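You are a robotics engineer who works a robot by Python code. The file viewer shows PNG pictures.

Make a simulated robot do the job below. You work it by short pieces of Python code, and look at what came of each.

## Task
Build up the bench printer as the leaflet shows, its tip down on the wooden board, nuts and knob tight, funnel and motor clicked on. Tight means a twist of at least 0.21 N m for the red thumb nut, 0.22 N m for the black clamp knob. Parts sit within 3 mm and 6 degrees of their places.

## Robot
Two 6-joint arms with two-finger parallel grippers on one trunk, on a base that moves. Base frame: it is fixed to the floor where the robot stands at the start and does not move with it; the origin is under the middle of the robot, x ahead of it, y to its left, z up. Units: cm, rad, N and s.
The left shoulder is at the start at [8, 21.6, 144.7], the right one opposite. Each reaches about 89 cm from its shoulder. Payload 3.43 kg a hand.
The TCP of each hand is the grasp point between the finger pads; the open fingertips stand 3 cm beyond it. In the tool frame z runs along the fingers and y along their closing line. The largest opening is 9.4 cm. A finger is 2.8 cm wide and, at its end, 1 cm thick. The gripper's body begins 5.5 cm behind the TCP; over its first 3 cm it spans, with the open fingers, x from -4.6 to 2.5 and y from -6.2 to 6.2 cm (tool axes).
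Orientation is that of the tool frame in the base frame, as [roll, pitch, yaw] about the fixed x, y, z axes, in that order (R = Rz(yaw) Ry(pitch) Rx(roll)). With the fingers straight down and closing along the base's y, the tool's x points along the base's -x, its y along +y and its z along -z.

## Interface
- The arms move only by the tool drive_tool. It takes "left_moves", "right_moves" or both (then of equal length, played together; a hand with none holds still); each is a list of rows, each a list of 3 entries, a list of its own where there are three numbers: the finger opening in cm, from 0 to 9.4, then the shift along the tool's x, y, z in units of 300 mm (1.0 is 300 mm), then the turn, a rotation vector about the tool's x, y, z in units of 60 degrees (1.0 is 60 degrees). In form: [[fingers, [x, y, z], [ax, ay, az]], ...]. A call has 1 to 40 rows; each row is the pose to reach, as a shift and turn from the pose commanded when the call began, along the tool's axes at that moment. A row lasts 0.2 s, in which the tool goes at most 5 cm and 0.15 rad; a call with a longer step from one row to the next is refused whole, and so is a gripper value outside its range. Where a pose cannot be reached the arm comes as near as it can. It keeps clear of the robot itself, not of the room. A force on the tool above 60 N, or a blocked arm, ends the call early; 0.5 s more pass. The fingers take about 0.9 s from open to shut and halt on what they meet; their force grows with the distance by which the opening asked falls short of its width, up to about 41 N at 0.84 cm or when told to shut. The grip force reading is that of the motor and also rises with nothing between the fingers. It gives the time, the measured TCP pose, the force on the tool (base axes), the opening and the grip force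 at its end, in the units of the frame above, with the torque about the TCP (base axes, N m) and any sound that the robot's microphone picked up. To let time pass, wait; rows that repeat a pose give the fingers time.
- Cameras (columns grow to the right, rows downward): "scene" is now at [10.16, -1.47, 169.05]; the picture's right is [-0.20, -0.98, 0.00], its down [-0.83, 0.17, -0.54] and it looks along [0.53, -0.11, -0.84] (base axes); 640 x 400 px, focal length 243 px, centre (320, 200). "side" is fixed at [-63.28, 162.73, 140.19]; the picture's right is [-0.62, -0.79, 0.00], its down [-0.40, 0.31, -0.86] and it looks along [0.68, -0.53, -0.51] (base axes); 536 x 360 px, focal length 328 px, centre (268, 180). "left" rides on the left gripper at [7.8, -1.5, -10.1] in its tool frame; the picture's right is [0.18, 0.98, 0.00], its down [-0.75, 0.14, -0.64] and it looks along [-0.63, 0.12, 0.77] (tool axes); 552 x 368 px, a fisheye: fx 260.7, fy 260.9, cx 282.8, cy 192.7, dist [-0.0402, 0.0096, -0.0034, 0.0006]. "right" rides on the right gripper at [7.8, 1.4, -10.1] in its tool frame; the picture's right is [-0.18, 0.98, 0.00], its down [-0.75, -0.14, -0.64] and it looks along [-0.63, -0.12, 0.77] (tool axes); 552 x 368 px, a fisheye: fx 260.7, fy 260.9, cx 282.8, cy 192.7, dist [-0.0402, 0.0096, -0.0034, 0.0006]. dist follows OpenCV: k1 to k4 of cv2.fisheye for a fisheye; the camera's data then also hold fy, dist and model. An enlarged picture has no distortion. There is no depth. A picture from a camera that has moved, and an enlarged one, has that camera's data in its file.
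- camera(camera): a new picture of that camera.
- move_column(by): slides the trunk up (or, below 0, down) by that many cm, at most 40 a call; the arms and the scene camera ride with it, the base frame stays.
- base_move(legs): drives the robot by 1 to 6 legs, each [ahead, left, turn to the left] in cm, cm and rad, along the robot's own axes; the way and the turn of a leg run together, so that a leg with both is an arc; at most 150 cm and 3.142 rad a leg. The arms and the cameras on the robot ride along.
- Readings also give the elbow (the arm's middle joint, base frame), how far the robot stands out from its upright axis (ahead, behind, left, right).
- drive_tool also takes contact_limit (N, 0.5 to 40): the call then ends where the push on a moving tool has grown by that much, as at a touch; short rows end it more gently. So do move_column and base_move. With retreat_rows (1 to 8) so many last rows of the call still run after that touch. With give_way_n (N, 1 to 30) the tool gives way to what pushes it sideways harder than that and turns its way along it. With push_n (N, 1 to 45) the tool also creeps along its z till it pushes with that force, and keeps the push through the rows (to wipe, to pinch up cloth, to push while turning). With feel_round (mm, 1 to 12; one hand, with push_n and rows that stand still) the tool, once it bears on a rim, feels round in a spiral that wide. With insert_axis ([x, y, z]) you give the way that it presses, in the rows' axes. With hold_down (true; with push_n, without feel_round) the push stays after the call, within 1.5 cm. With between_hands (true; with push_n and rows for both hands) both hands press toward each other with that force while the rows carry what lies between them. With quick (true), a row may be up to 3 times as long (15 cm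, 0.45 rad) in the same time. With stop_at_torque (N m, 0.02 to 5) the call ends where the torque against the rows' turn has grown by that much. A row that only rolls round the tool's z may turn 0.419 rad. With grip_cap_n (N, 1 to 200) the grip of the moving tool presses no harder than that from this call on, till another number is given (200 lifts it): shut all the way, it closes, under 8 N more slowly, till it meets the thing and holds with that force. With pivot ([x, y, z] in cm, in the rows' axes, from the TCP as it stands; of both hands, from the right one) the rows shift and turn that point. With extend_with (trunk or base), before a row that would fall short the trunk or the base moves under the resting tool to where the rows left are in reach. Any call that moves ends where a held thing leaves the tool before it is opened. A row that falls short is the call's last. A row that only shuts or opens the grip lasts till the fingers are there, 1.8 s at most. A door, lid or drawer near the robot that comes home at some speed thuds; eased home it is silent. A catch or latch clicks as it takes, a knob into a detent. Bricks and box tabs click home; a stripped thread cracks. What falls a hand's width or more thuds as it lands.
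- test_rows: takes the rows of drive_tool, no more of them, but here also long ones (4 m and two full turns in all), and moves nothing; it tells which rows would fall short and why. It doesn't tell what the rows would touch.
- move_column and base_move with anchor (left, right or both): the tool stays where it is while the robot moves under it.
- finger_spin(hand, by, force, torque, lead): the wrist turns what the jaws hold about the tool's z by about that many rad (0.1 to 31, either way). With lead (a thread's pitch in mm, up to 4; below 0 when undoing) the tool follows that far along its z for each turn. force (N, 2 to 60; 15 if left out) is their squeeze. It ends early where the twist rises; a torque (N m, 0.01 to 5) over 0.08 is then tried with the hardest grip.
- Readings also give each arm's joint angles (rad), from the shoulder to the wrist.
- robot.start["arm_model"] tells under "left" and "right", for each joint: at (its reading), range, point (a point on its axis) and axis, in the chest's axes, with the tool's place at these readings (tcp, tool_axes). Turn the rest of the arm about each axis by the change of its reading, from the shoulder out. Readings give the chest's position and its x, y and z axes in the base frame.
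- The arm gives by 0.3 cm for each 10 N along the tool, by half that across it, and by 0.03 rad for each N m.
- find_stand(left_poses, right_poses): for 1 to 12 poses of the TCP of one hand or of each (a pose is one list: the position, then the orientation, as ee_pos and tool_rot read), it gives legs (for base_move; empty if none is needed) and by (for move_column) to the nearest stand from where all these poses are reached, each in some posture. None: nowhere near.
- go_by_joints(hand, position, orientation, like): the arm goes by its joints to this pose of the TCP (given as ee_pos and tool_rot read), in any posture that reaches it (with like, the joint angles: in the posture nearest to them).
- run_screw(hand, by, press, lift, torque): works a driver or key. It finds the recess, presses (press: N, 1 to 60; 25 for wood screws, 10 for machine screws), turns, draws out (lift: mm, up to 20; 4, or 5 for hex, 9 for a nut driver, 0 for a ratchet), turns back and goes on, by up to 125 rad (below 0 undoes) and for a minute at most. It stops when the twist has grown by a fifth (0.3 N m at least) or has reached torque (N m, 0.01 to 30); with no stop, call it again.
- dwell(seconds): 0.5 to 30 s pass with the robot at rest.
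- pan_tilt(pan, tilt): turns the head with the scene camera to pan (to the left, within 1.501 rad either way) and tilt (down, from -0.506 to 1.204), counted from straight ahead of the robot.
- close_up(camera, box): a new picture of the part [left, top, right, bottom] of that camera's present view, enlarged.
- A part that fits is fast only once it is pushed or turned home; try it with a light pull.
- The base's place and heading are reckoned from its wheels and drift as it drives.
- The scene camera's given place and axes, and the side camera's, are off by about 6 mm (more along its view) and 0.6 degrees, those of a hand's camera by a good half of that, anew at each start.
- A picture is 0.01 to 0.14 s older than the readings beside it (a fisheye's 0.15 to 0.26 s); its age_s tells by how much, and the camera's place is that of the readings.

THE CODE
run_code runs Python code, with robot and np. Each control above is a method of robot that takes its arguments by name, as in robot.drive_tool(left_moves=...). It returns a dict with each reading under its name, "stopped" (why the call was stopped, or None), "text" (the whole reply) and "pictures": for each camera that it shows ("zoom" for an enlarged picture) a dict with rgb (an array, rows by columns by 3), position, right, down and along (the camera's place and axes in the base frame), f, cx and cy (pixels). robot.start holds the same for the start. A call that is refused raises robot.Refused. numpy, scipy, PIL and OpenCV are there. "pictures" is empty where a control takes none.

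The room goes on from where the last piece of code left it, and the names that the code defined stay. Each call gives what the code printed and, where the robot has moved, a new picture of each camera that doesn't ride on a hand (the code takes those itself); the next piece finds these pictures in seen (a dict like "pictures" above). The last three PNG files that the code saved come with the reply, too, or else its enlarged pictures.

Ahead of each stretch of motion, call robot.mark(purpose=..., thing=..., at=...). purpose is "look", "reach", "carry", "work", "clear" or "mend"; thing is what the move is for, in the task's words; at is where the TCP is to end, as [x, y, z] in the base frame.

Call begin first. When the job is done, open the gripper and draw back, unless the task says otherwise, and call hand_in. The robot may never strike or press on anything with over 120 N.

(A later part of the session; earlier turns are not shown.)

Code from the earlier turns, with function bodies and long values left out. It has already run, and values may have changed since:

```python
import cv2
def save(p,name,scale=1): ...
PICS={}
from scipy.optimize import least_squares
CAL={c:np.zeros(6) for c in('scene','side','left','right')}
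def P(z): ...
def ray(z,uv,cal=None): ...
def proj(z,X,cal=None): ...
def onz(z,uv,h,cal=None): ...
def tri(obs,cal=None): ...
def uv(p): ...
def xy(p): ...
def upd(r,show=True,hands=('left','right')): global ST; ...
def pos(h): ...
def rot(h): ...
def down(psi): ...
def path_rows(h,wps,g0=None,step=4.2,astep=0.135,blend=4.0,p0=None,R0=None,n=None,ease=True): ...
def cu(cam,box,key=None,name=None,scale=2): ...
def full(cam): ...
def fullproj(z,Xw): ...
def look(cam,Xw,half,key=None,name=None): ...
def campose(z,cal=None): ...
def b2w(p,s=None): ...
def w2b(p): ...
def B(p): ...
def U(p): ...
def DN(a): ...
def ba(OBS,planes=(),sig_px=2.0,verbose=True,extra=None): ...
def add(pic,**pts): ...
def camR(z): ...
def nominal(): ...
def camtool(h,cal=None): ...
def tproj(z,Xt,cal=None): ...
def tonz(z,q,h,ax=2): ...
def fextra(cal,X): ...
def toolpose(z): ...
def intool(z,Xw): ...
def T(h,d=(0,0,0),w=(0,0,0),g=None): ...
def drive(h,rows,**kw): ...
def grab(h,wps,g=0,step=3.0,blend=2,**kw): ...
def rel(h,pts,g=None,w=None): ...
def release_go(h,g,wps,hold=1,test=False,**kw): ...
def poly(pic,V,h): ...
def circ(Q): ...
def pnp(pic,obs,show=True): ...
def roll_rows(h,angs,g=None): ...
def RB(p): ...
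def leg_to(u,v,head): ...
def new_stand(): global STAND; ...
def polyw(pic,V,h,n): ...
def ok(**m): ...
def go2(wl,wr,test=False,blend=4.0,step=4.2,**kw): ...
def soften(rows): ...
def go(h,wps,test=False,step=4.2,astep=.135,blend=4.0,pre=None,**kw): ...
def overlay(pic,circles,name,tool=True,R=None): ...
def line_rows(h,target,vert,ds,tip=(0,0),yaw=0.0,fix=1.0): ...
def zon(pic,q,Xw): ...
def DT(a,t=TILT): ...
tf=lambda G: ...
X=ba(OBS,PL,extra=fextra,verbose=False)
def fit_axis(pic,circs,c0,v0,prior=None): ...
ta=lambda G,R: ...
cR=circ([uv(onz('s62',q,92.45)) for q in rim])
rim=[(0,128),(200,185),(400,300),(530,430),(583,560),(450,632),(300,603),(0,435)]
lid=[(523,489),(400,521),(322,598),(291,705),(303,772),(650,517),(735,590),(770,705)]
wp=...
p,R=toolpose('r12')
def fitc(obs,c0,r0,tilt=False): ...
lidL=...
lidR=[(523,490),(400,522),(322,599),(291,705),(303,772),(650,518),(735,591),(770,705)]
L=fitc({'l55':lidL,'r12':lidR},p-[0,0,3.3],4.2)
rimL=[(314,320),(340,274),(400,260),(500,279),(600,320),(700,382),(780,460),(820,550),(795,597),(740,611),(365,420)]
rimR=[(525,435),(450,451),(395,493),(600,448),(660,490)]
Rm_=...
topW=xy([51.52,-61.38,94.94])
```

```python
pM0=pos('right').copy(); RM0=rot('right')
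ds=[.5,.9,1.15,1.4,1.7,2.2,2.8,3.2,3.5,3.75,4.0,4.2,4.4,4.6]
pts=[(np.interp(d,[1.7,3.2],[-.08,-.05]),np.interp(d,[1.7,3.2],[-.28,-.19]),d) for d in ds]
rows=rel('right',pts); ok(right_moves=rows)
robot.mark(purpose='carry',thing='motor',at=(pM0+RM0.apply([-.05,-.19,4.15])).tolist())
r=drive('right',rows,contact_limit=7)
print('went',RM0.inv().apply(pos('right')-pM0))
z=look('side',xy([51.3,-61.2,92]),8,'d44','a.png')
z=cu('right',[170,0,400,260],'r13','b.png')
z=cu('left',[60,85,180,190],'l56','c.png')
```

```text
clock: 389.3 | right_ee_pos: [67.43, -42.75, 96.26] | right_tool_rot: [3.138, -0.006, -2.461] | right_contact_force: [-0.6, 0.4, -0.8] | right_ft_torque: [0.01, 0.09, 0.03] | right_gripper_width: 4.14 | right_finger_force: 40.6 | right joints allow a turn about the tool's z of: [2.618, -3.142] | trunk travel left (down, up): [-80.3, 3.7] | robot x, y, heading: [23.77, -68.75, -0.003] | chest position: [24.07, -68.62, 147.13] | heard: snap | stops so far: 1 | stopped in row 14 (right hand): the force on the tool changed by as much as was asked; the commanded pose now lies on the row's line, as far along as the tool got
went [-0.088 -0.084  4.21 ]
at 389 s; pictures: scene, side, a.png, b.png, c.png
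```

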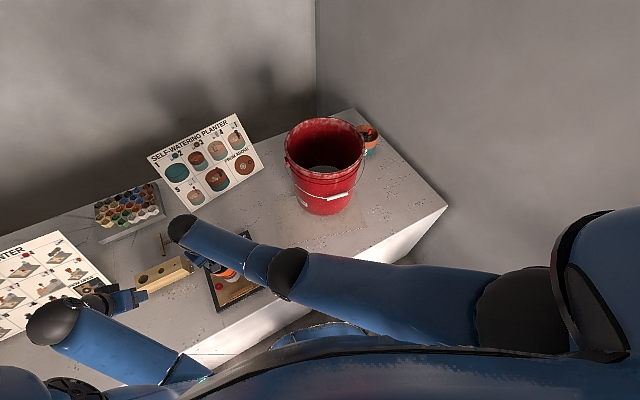

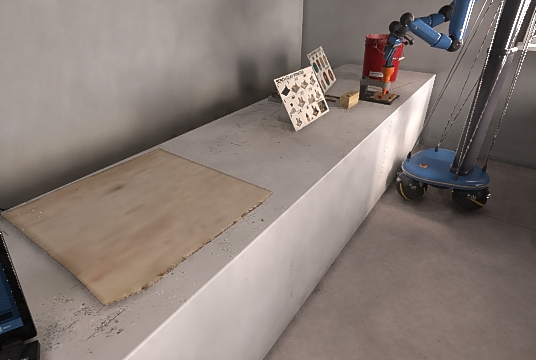

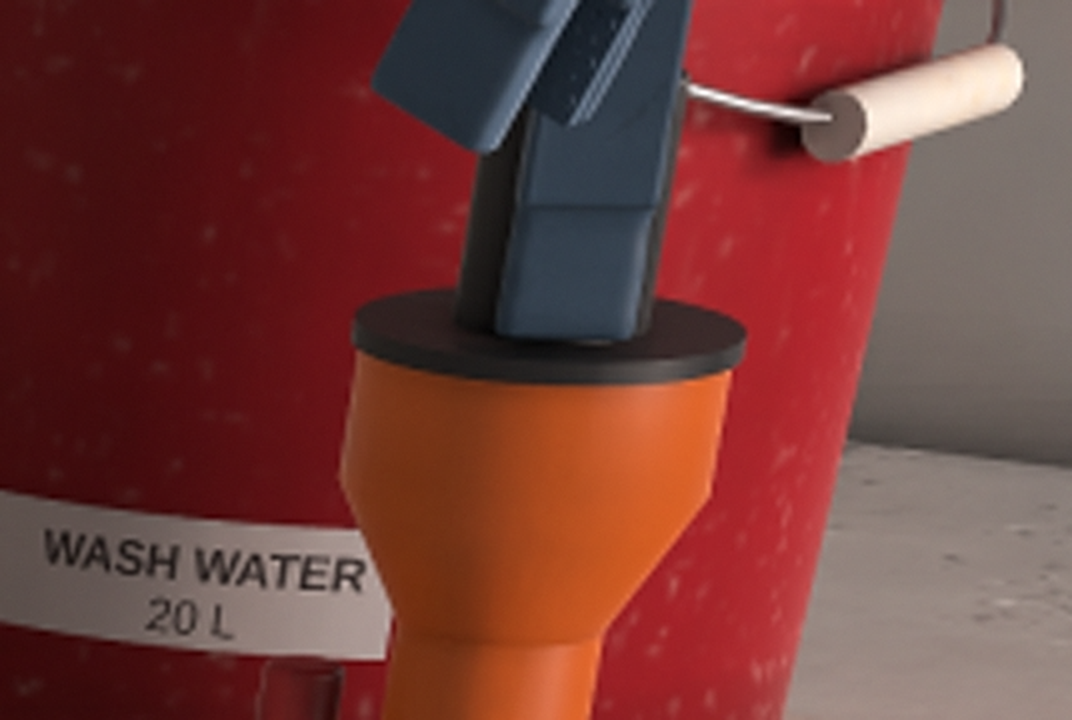

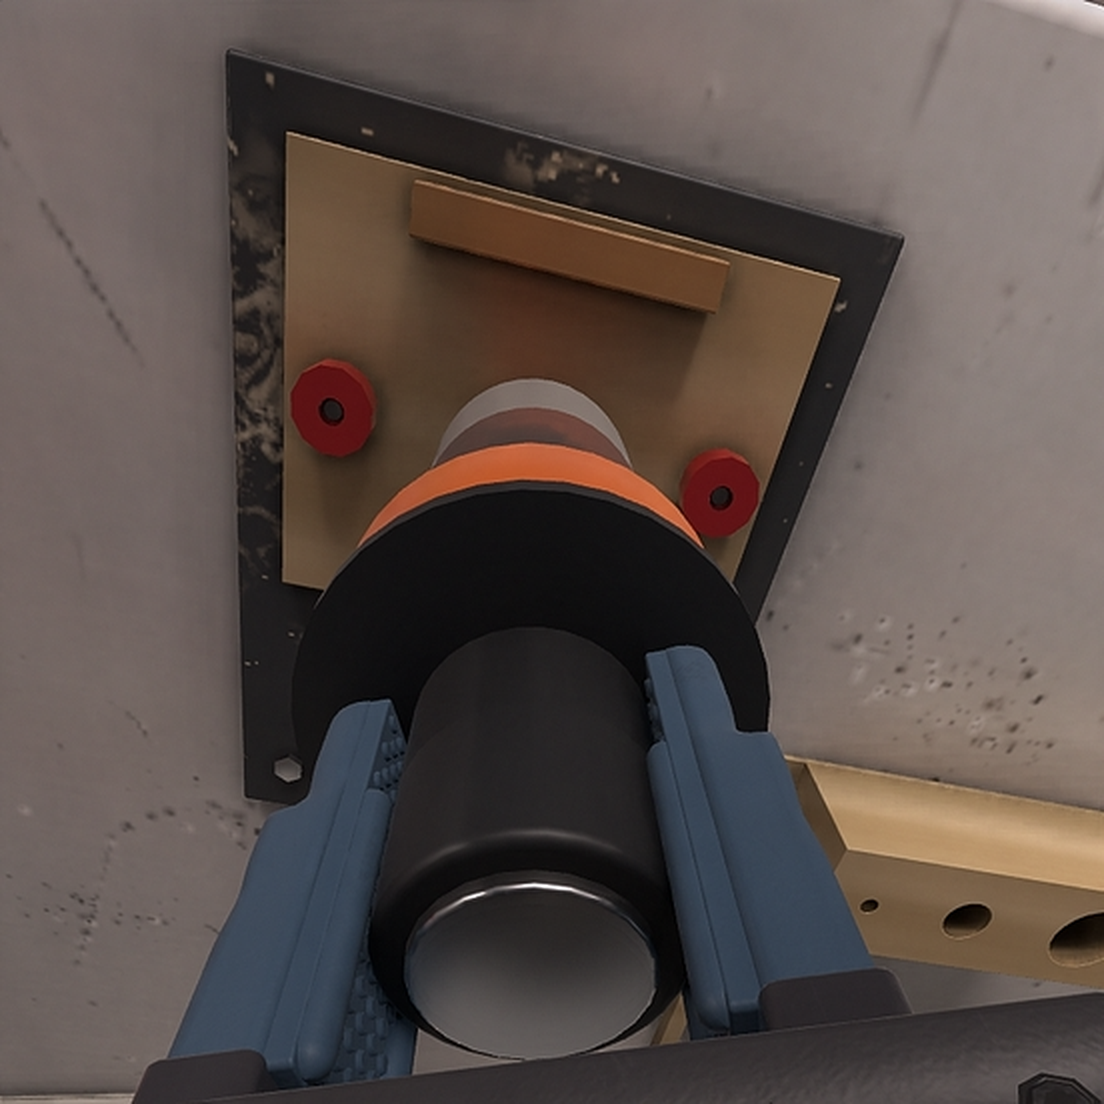

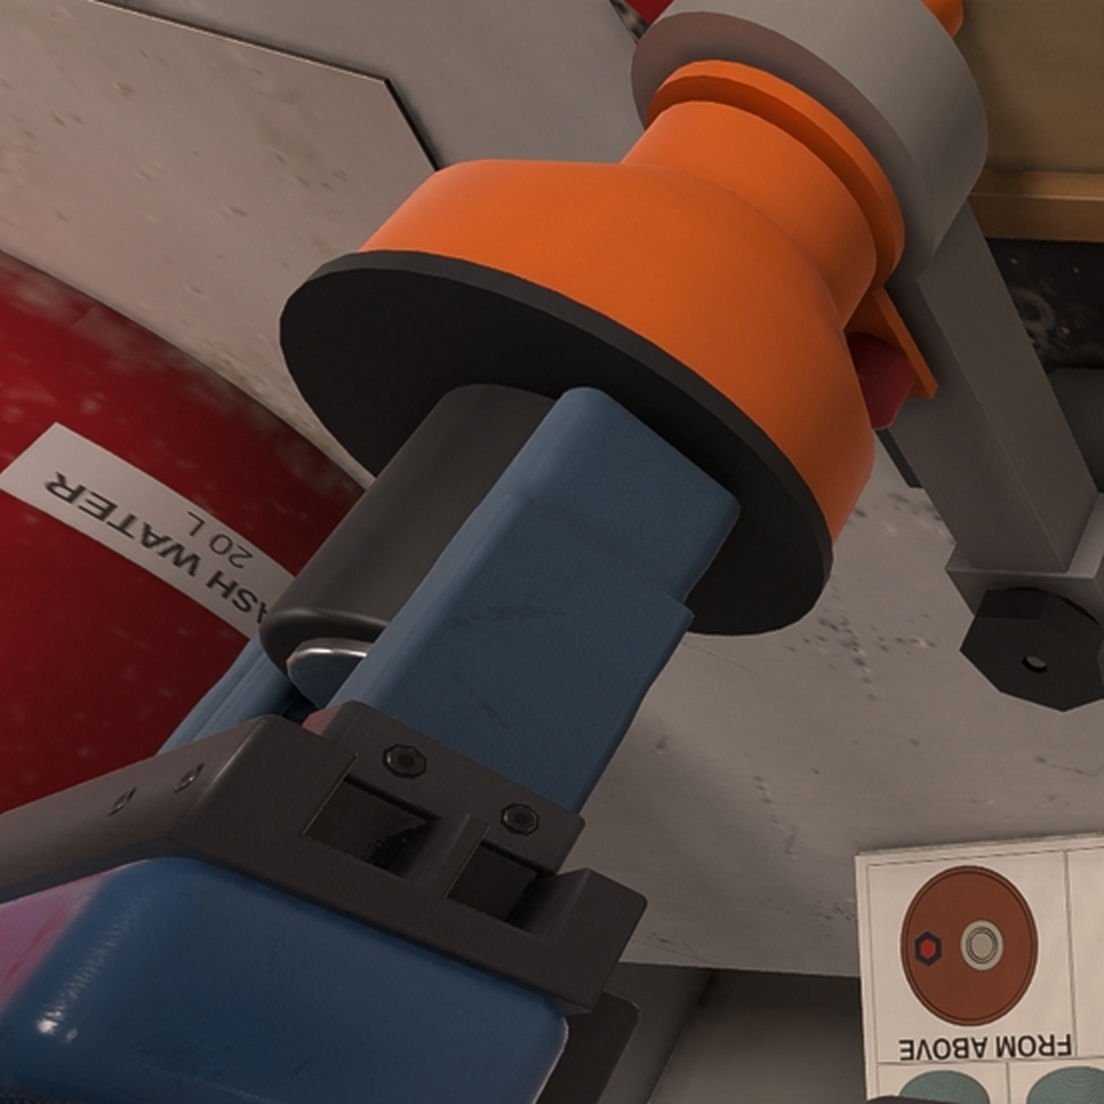

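```python
pnp('r13',{'studL':(720,495),'studR':(332,409),'bFL':(904,239),'bFR':(226,49),'k3':(367,131),'k9':(841,307),'k10':(828,385),'bBR':(245,796),'boltR':(288,768)})
p,R=toolpose('r13'); lidW=p+R.apply([.04,.01,3.14]); print('lid',uv(lidW),'z axis',uv(p+R.apply([0,0,1]))-uv(p))
z=look('side',xy([53,-61.2,83]),13,'d45','a.png')
pM1=pos('right').copy()
robot.mark(purpose='work',thing='motor',at=(pM1+[0,0,.45]).tolist())
r=drive('right',rel('right',[(0,0,-.15),(0,0,-.3),(0,0,-.45)]),contact_limit=9)
print('went',pos('right')-pM1)
z=look('side',xy([53,-61.2,83]),13,'d46','b.png')
z=cu('left',[60,85,180,190],'l57','c.png')
```

```text
view [-0.074  0.152  0.004] [0.044 0.012 0.054] res [-1.2  0.4  0.2  0.3  1.3 -1.2  1.1  1.8 -0.4 -0.7 -0.6 -0.8  0.6 -0.1 -0.9 -0.8 -0.2  1. ]
lid [ 51.411 -61.125  93.096] z axis [-0.006  0.001 -1.   ]
clock: 390.4 | right_ee_pos: [67.57, -42.86, 96.56] | right_tool_rot: [3.137, -0.004, -2.463] | right_contact_force: [-1.3, 0.2, -5.3] | right_ft_torque: [0.07, 0.2, -0.01] | right_gripper_width: 4.14 | right_finger_force: 40.6 | right joints allow a turn about the tool's z of: [2.618, -3.142] | trunk travel left (down, up): [-80.3, 3.7] | robot x, y, heading: [23.76, -68.75, -0.003] | chest position: [24.08, -68.6, 147.13] | stops so far: 1
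went [ 0.14 -0.11  0.3 ]
at 390 s; pictures: scene, side, a.png, b.png, c.png
```

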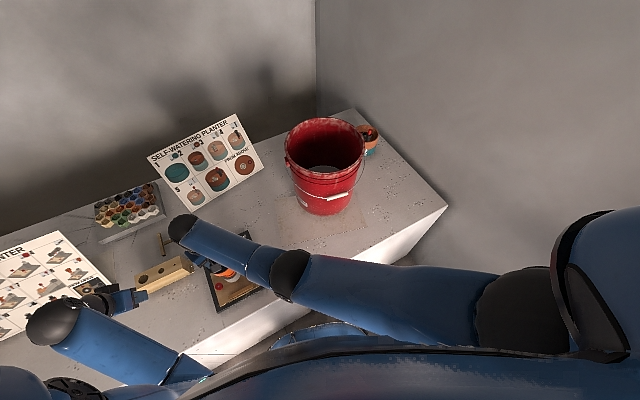

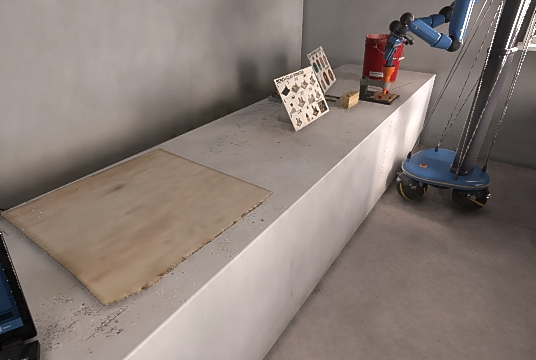

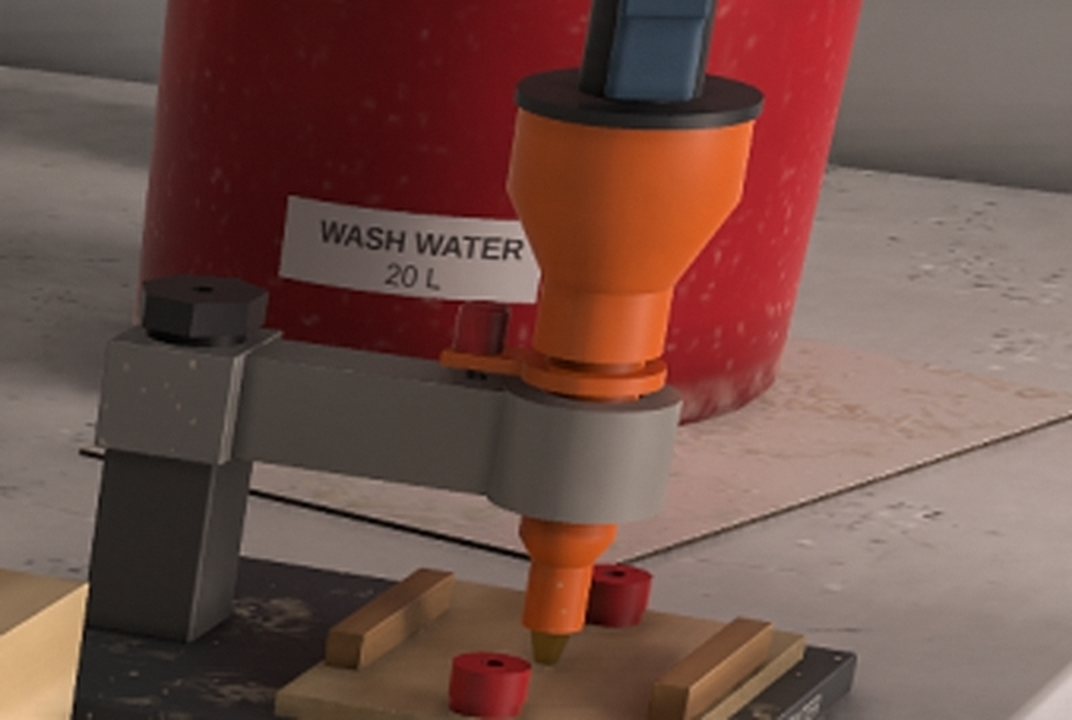

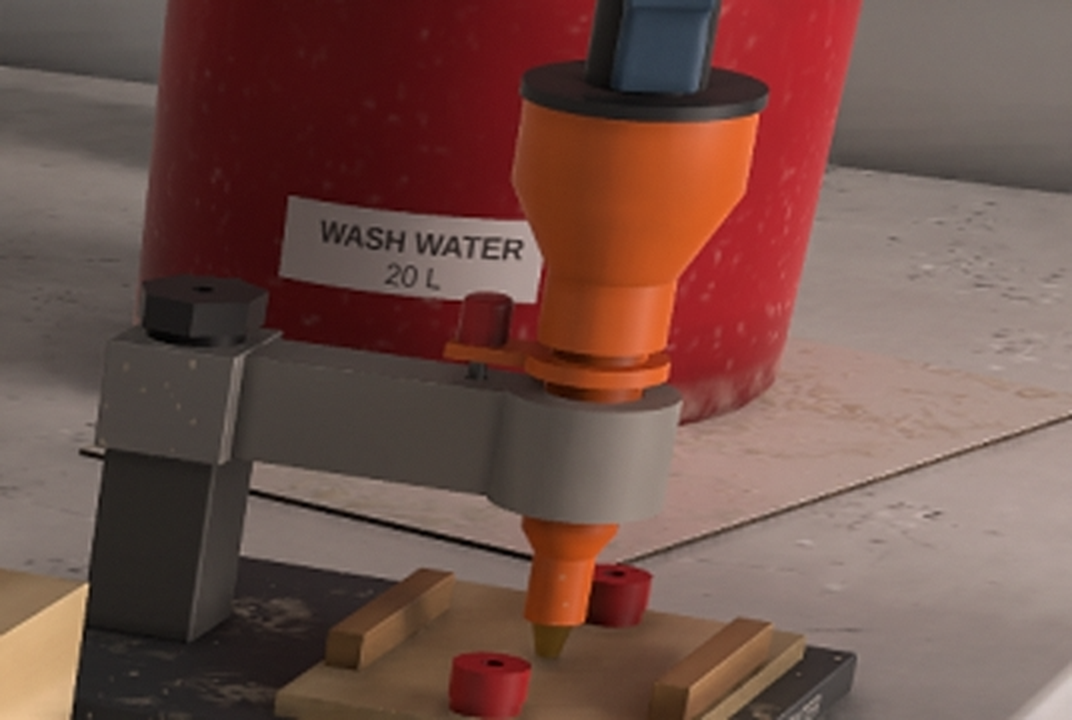

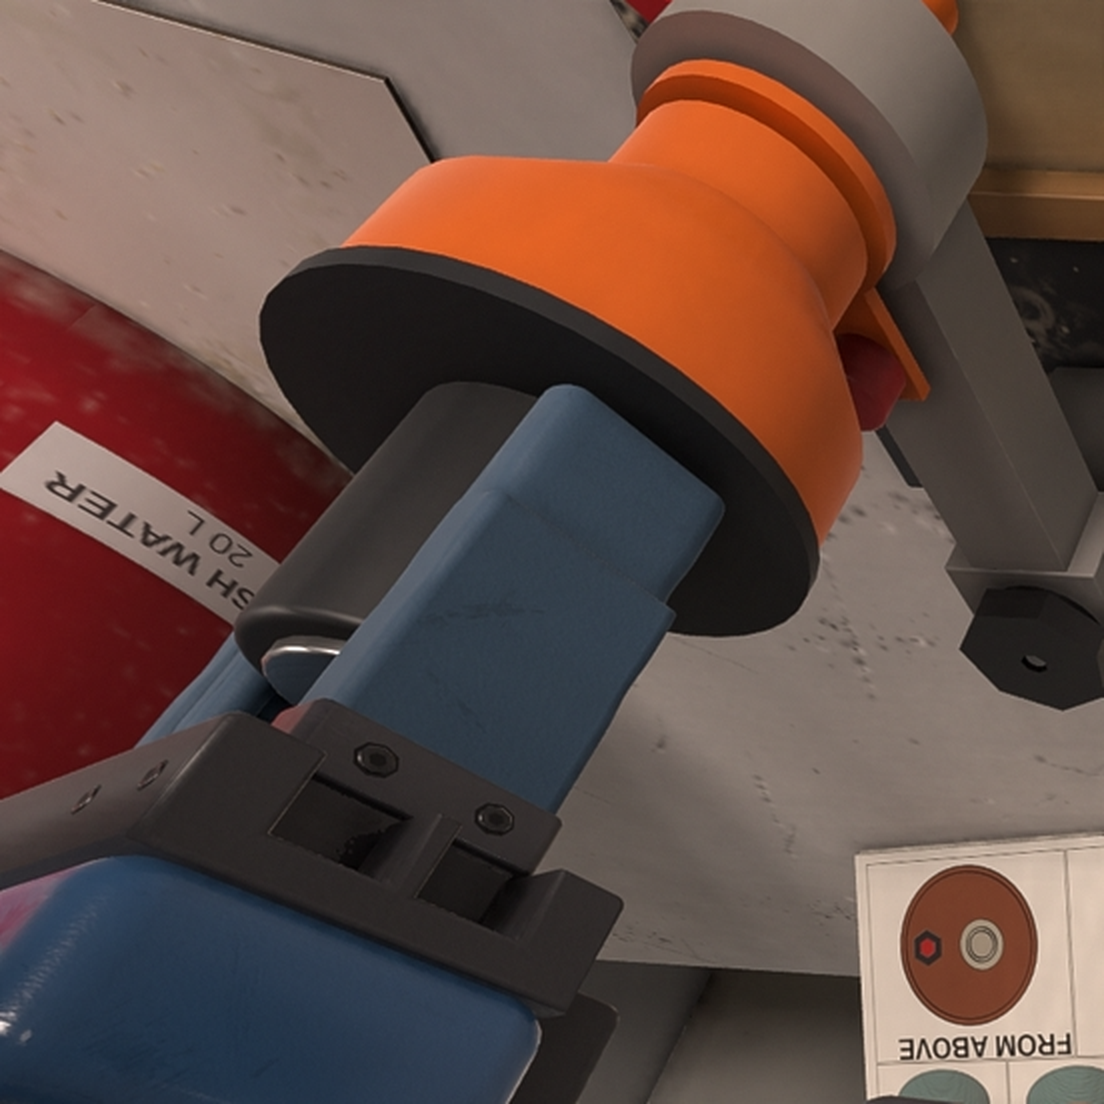

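```python
z=cu('right',[170,0,400,260],'r14','a.png')
def track(a,b,pts,h=14,s=10):
    A=cv2.resize(np.asarray(P(a)['rgb']).astype(np.uint8),None,fx=2,fy=2,interpolation=cv2.INTER_CUBIC); Bm=cv2.resize(np.asarray(P(b)['rgb']).astype(np.uint8),None,fx=2,fy=2,interpolation=cv2.INTER_CUBIC); out={}
    for k,(x,y) in pts.items():
        m=cv2.matchTemplate(Bm[y-h-s:y+h+s+1,x-h-s:x+h+s+1],A[y-h:y+h+1,x-h:x+h+1],cv2.TM_CCOEFF_NORMED); j,i=np.unravel_index(m.argmax(),m.shape)
        f=lambda a,b,c:.5*(a-c)/(a-2*b+c)
        out[k]=(x+i-s+f(*m[j,i-1:i+2]),y+j-s+f(*m[j-1:j+2,i]))
    return out
o13={'studL':(720,495),'studR':(332,409),'bFL':(904,239),'bFR':(226,49),'k3':(367,131),'k9':(841,307),'k10':(828,385),'bBR':(245,796),'boltR':(288,768)}
pnp('r14',track('r13','r14',o13))
p,R=toolpose('r14'); lidW=p+R.apply([.04,.01,3.14]); print('lid',uv(lidW),'z axis',uv(p+R.apply([0,0,1]))-uv(p),'ring in tool',intool('r14',X['ringP']))
print(track('d45','d46',{'lidL':(520,98),'lidR':(760,108),'flange':(662,378),'tip':(546,655),'knob':(150,292)},s=14))
```

```text
view [-0.182  0.03  -0.135] [0.014 0.016 0.09 ] res [-1.  -0.1  0.3 -0.1  1.  -1.5  1.5  2.1 -0.3 -0.6 -1.1 -1.2  0.5 -0.4 -0.8 -0.2 -0.2  1.4]
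lid [ 51.332 -61.246  93.295] z axis [-0.002  0.003 -1.   ] ring in tool [ 0.155  0.091 13.935]
{'lidL': (np.float64(524.9993649620446), np.float64(89.37191504240036)), 'lidR': (np.float64(764.7463147938251), np.float64(100.86363522708416)), 'flange': (np.float64(665.6807665526867), np.float64(370.9759033471346)), 'tip': (np.float64(547.6405915915966), np.float64(650.1357872188091)), 'knob': (np.float64(149.92979813367128), np.float64(291.98338712751865))}
at 390 s; pictures: a.png
```

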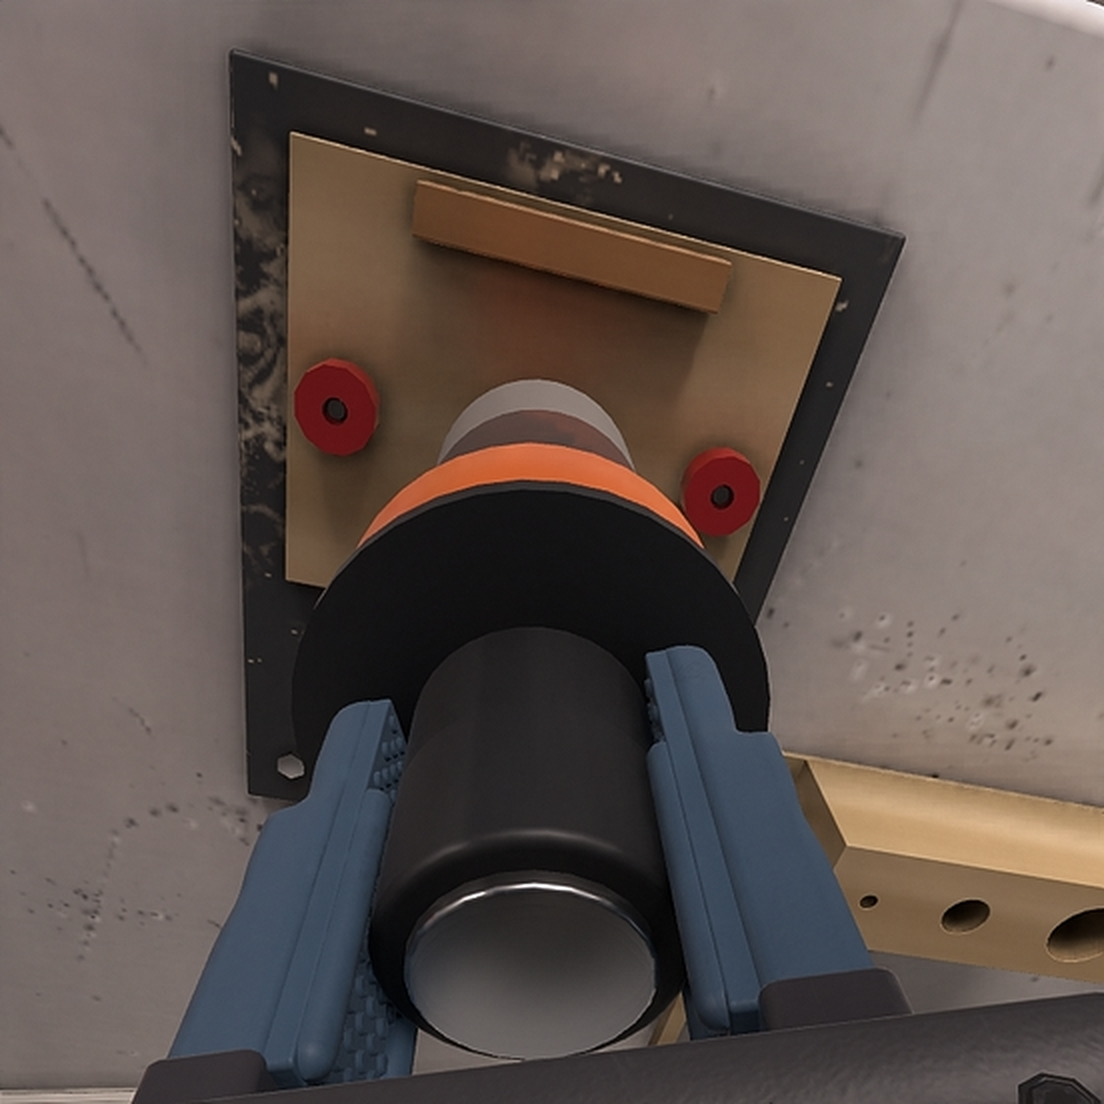

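```python
robot.mark(purpose='carry',thing='motor',at=(pos('right')+rot('right').apply([.11,.09,-0+.4])).tolist())
r=drive('right',rel('right',[(.11,.09,.15),(.11,.09,.32),(.11,.09,.46),(.11,.09,.58)]),contact_limit=9)
print('from seat',pos('right')-pM1)
z=look('side',xy([53,-61.2,83]),13,'d47','a.png')
print(track('d45','d47',{'lidL':(520,98),'lidR':(760,108),'flange':(662,378),'tip':(546,655),'noz':(530,626),'pin':(482,308),'knob':(150,292)},s=14))
```

```text
clock: 391.4 | right_ee_pos: [67.51, -42.89, 96.26] | right_tool_rot: [3.141, -0.002, -2.462] | right_contact_force: [-0.4, -0.1, 0.3] | right_ft_torque: [-0.02, 0.14, -0.02] | right_gripper_width: 4.14 | right_finger_force: 40.6 | right joints allow a turn about the tool's z of: [2.618, -3.142] | trunk travel left (down, up): [-80.3, 3.7] | robot x, y, heading: [23.76, -68.75, -0.003] | chest position: [24.0, -68.66, 147.15] | stops so far: 1
from seat [ 0.08 -0.14  0.  ]
{'lidL': (np.float64(524.0650029107928), np.float64(97.34216797351837)), 'lidR': (np.float64(763.9507057778537), np.float64(108.84627264738083)), 'flange': (np.float64(664.0188672896475), np.float64(378.162644430995)), 'tip': (np.float64(545.7095666527748), np.float64(654.3395915031433)), 'noz': (np.float64(530.0641358718276), np.float64(625.611001521349)), 'pin': (np.float64(484.6903921663761), np.float64(307.1901734024286)), 'knob': (np.float64(149.9629692323506), np.float64(291.952646933496))}
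at 391 s; pictures: scene, side, a.png
```

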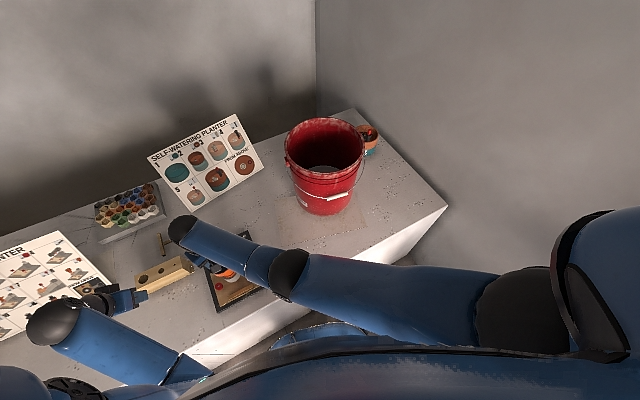

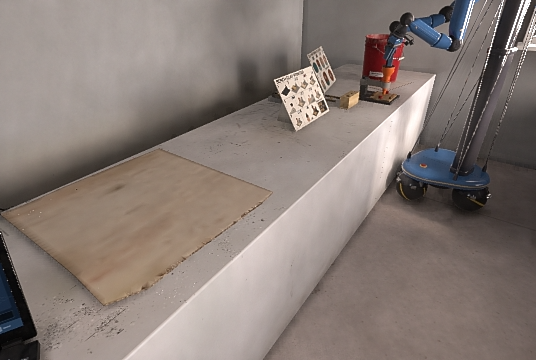

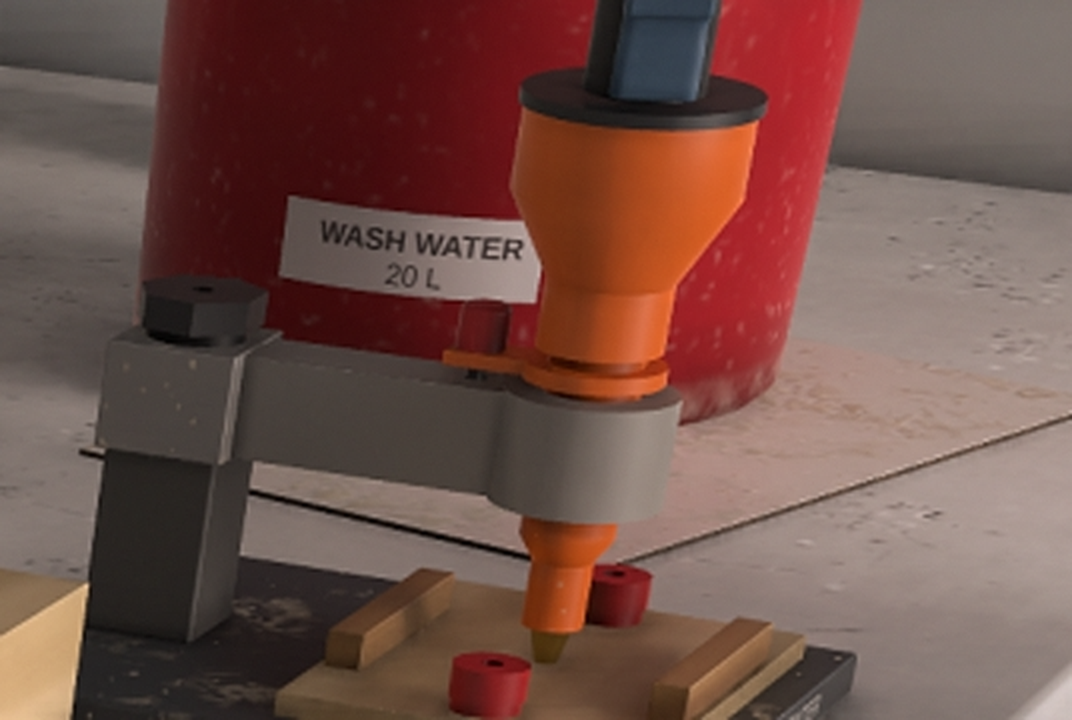

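```python
p0=pos('right'); end=B([42,-80,101.3])
robot.mark(purpose='clear',thing='motor',at=end.tolist())
go('right',[(p0+[0,0,8.5],None,None),(end,None,None)],pre=7.5,blend=2.0,step=3.8)
z=look('side',xy([53,-61.2,85]),17,'d48','a.png')
z=look('scene',xy([54,-61.2,82]),15,'s63','b.png')
z=cu('left',[50,10,220,190],'l58','c.png')
```

```text
clock: 394.7 | right_ee_pos: [63.79, -63.37, 100.96] | right_tool_rot: [3.141, -0.002, -2.462] | right_contact_force: [0.7, -0.7, -0.1] | right_ft_torque: [-0.01, 0.01, 0.0] | right_gripper_width: 7.54 | right_finger_force: 0.1 | right joints allow a turn about the tool's z of: [2.967, -2.967] | trunk travel left (down, up): [-80.3, 3.7] | robot x, y, heading: [23.76, -68.75, -0.003] | chest position: [24.06, -68.61, 147.13] | stops so far: 1
at 395 s; pictures: scene, side, a.png, b.png, c.png
```

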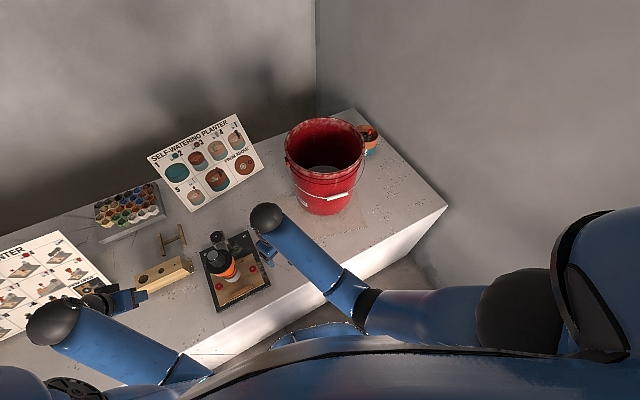

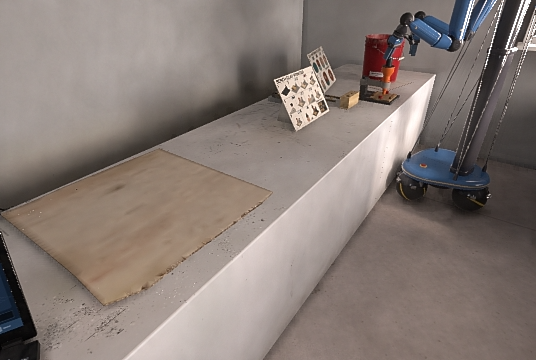

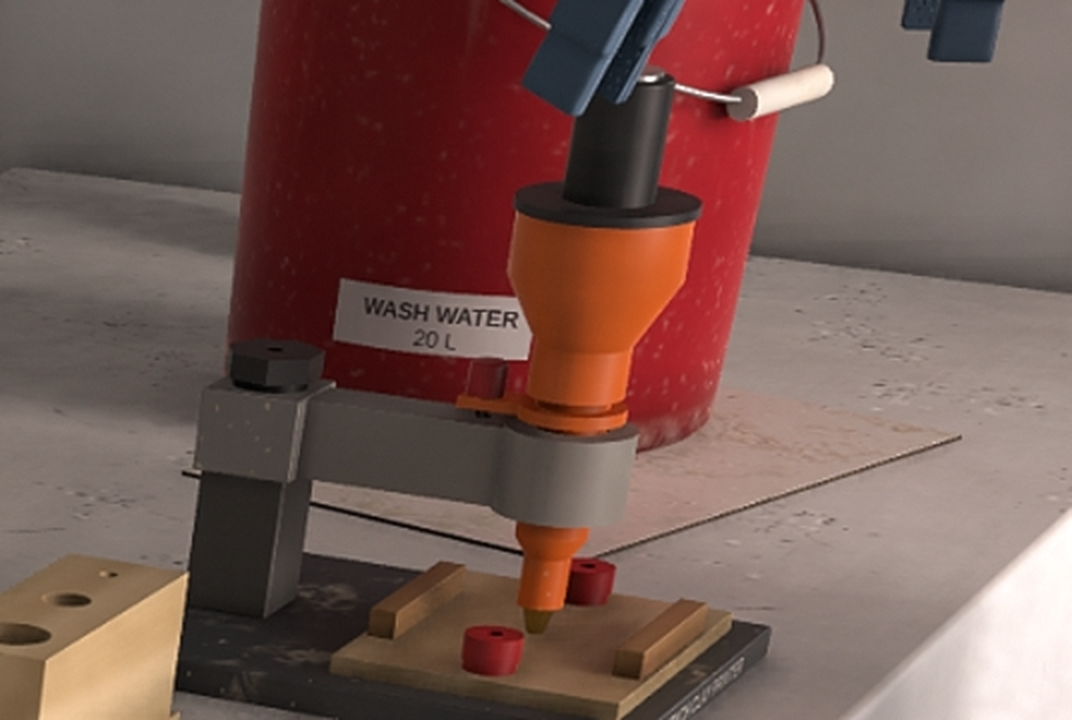

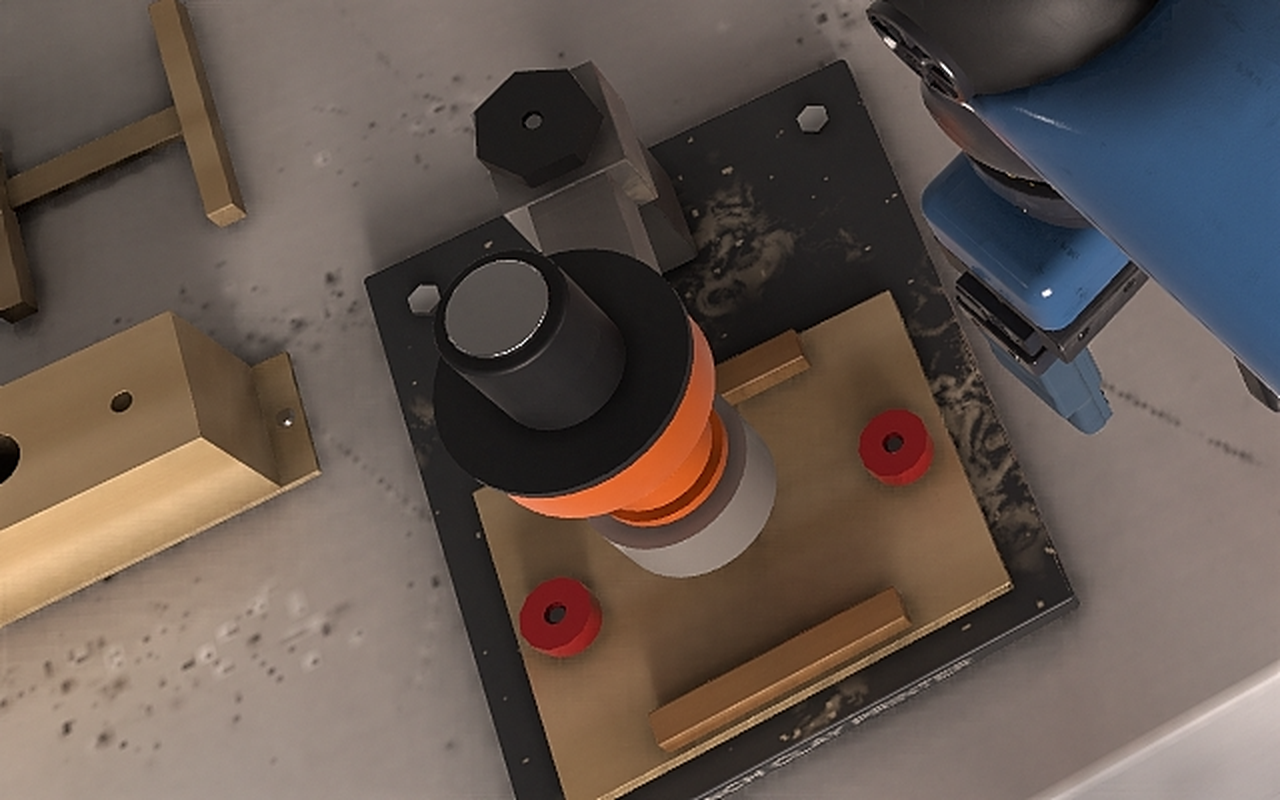

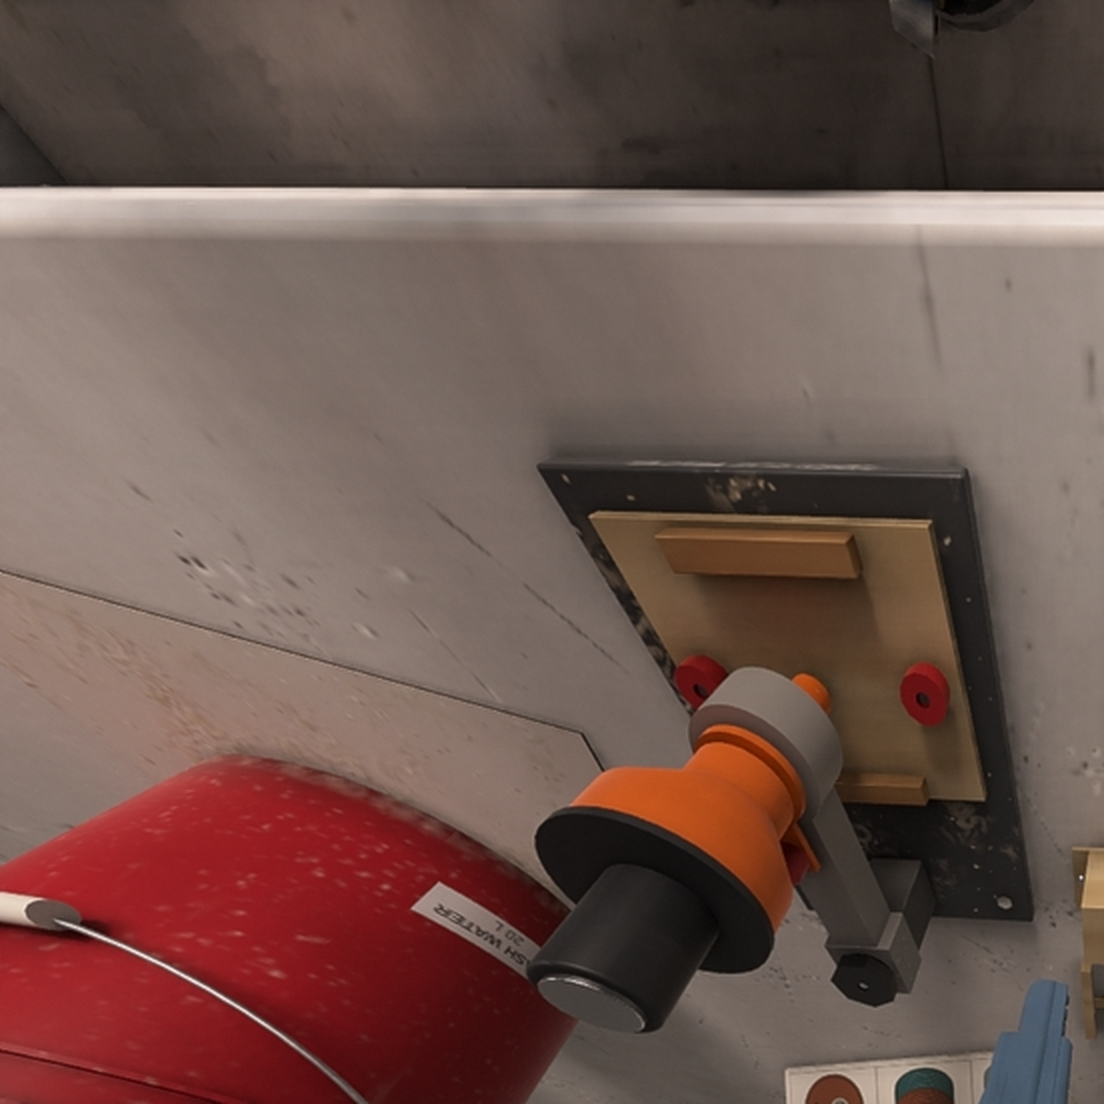

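```python
z=look('side',xy([53,-61.2,83]),13,'d49','a.png')
print({k:np.round(v,1) for k,v in track('d45','d49',{'lidL':(520,98),'lidR':(760,108),'flange':(662,378),'tip':(546,655),'noz':(530,626),'pin':(482,308),'knob':(150,292)},s=14).items()})
print('tip z',uv(zon('d49',(545,661),xy([51.17,-61.18,72.5]))))
lid=[(590,249),(660,276),(693,350),(660,440),(600,484),(540,495),(470,472),(434,405)]
print('lid',circ([uv(onz('s63',q,93.08)) for q in lid]),'knob',uv(onz('s63',(533,120),84.05)))
z=look('right',xy([53,-61.2,84]),13,'r15','b.png')
z=cu('left',[110,90,170,150],'l59','c.png')
```

```text
{'lidL': array([522.2,  97.7]), 'lidR': array([762. , 108.7]), 'flange': array([663. , 378.1]), 'tip': array([545.6, 654.3]), 'noz': array([529.8, 625.8]), 'pin': array([486.9, 307.7]), 'knob': array([150. , 292.1])}
tip z [ 51.194 -61.173  72.565]
lid (array([ 51.226, -61.345,  93.08 ]), np.float64(8.424)) knob [ 66.276 -61.298  84.05 ]
at 395 s; pictures: a.png, b.png, c.png
```

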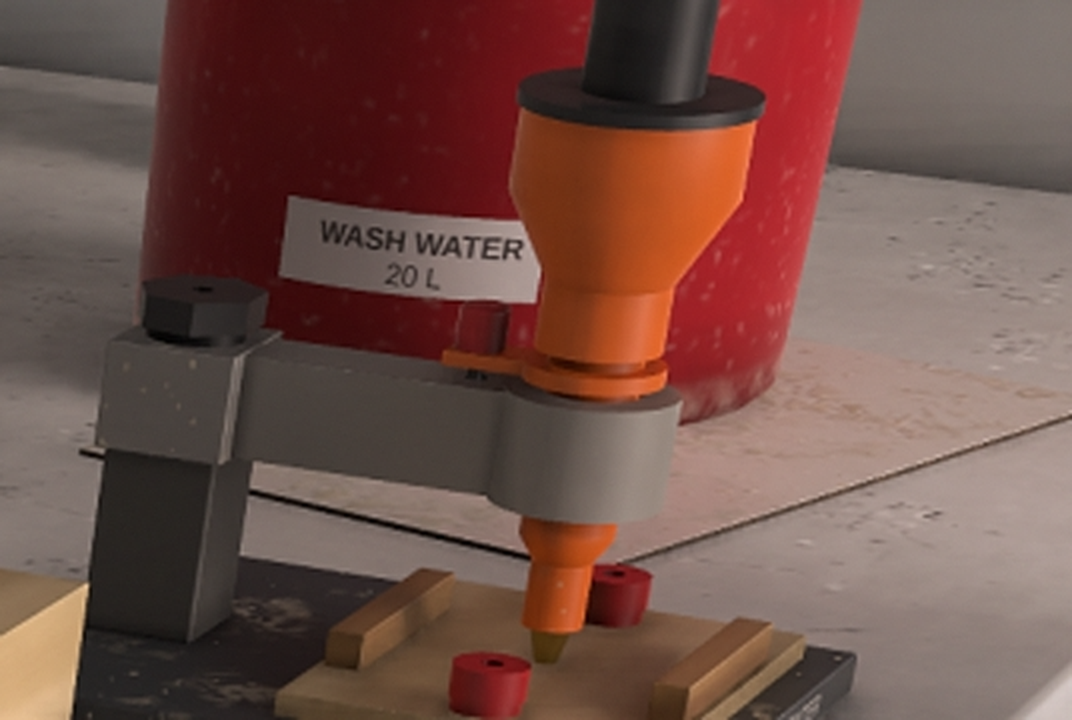

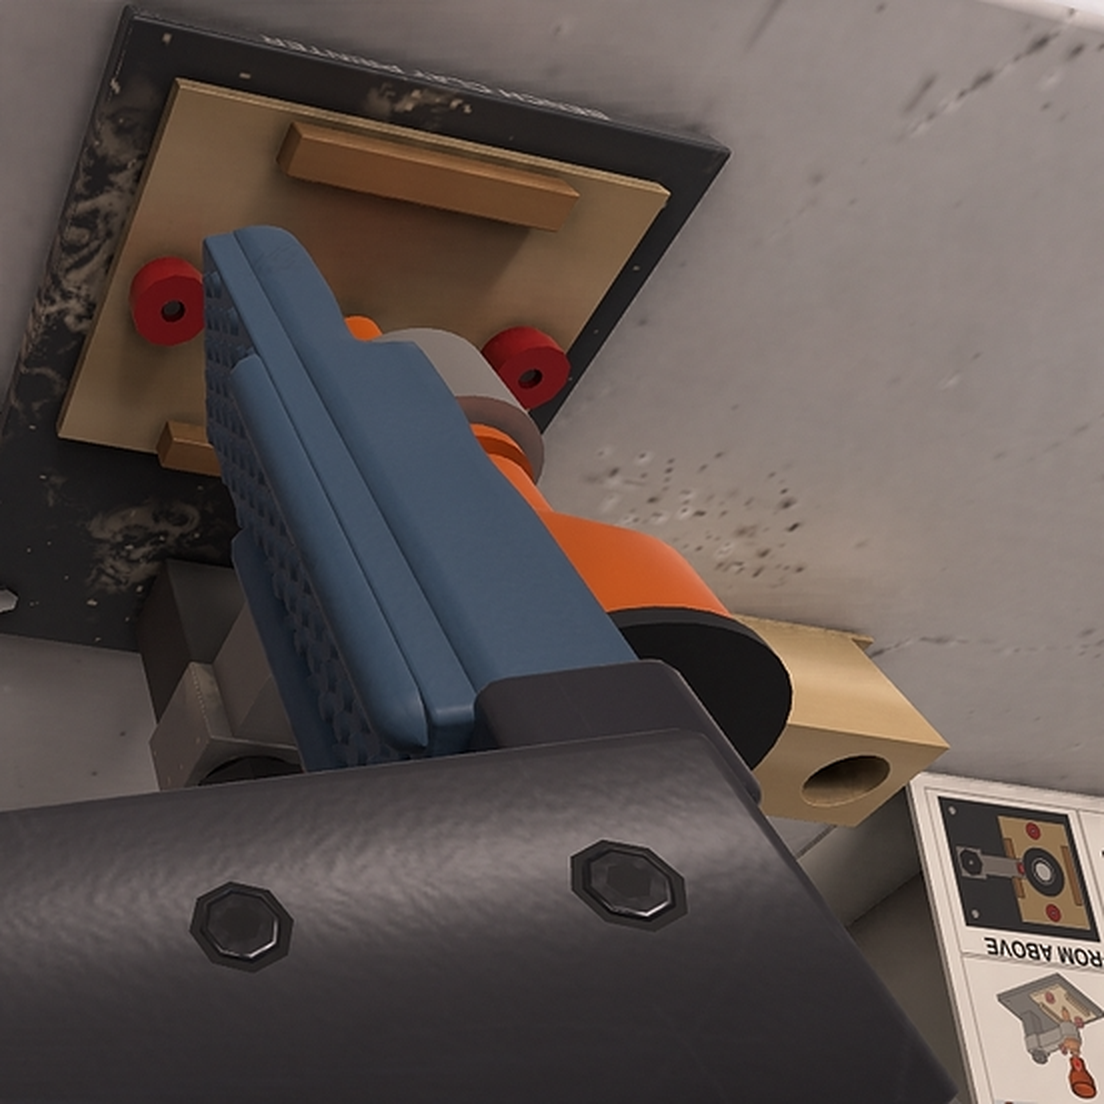

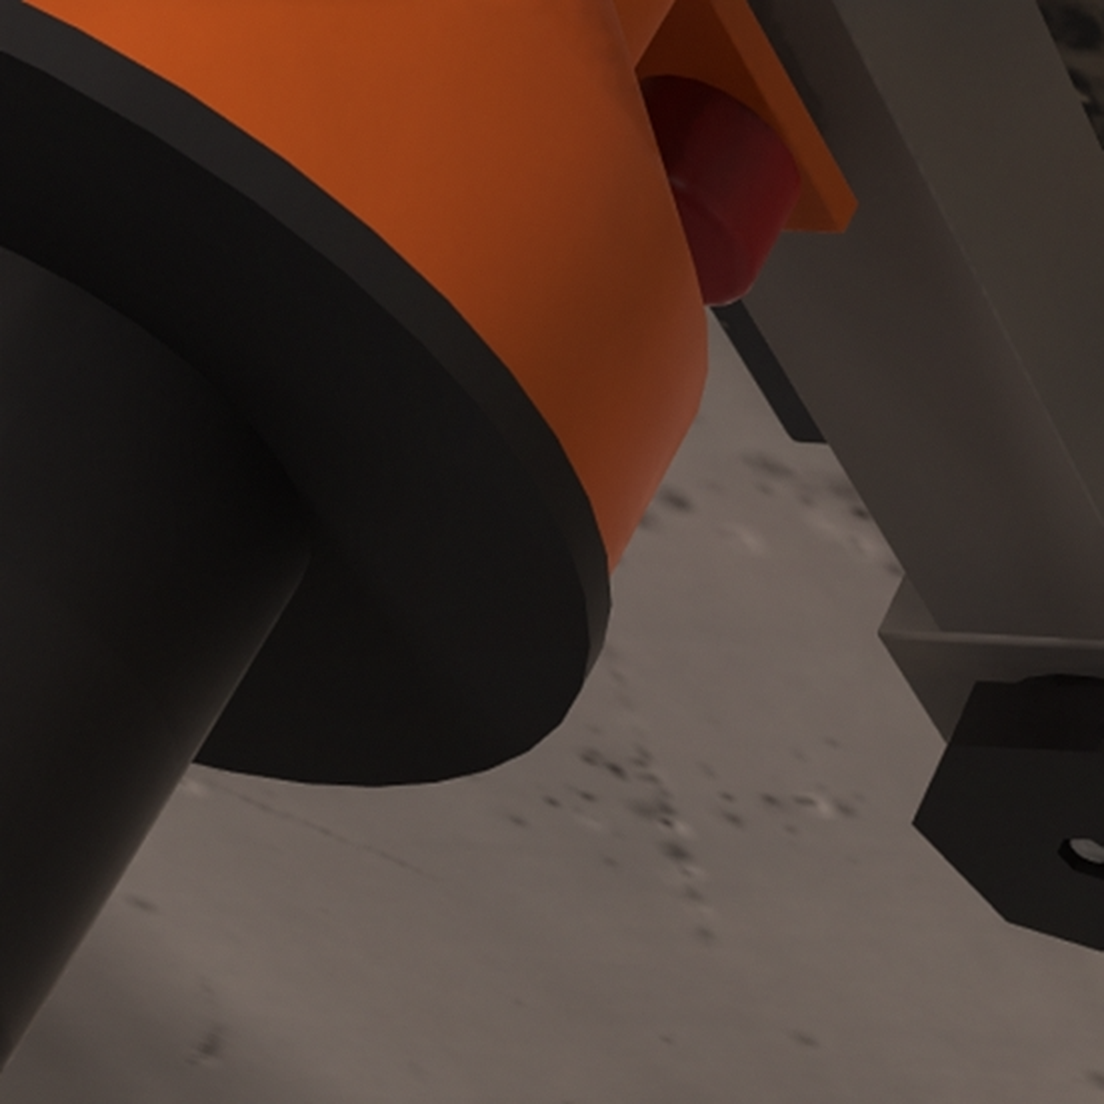

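Request:
hand_in()

```text
Handed in.
```

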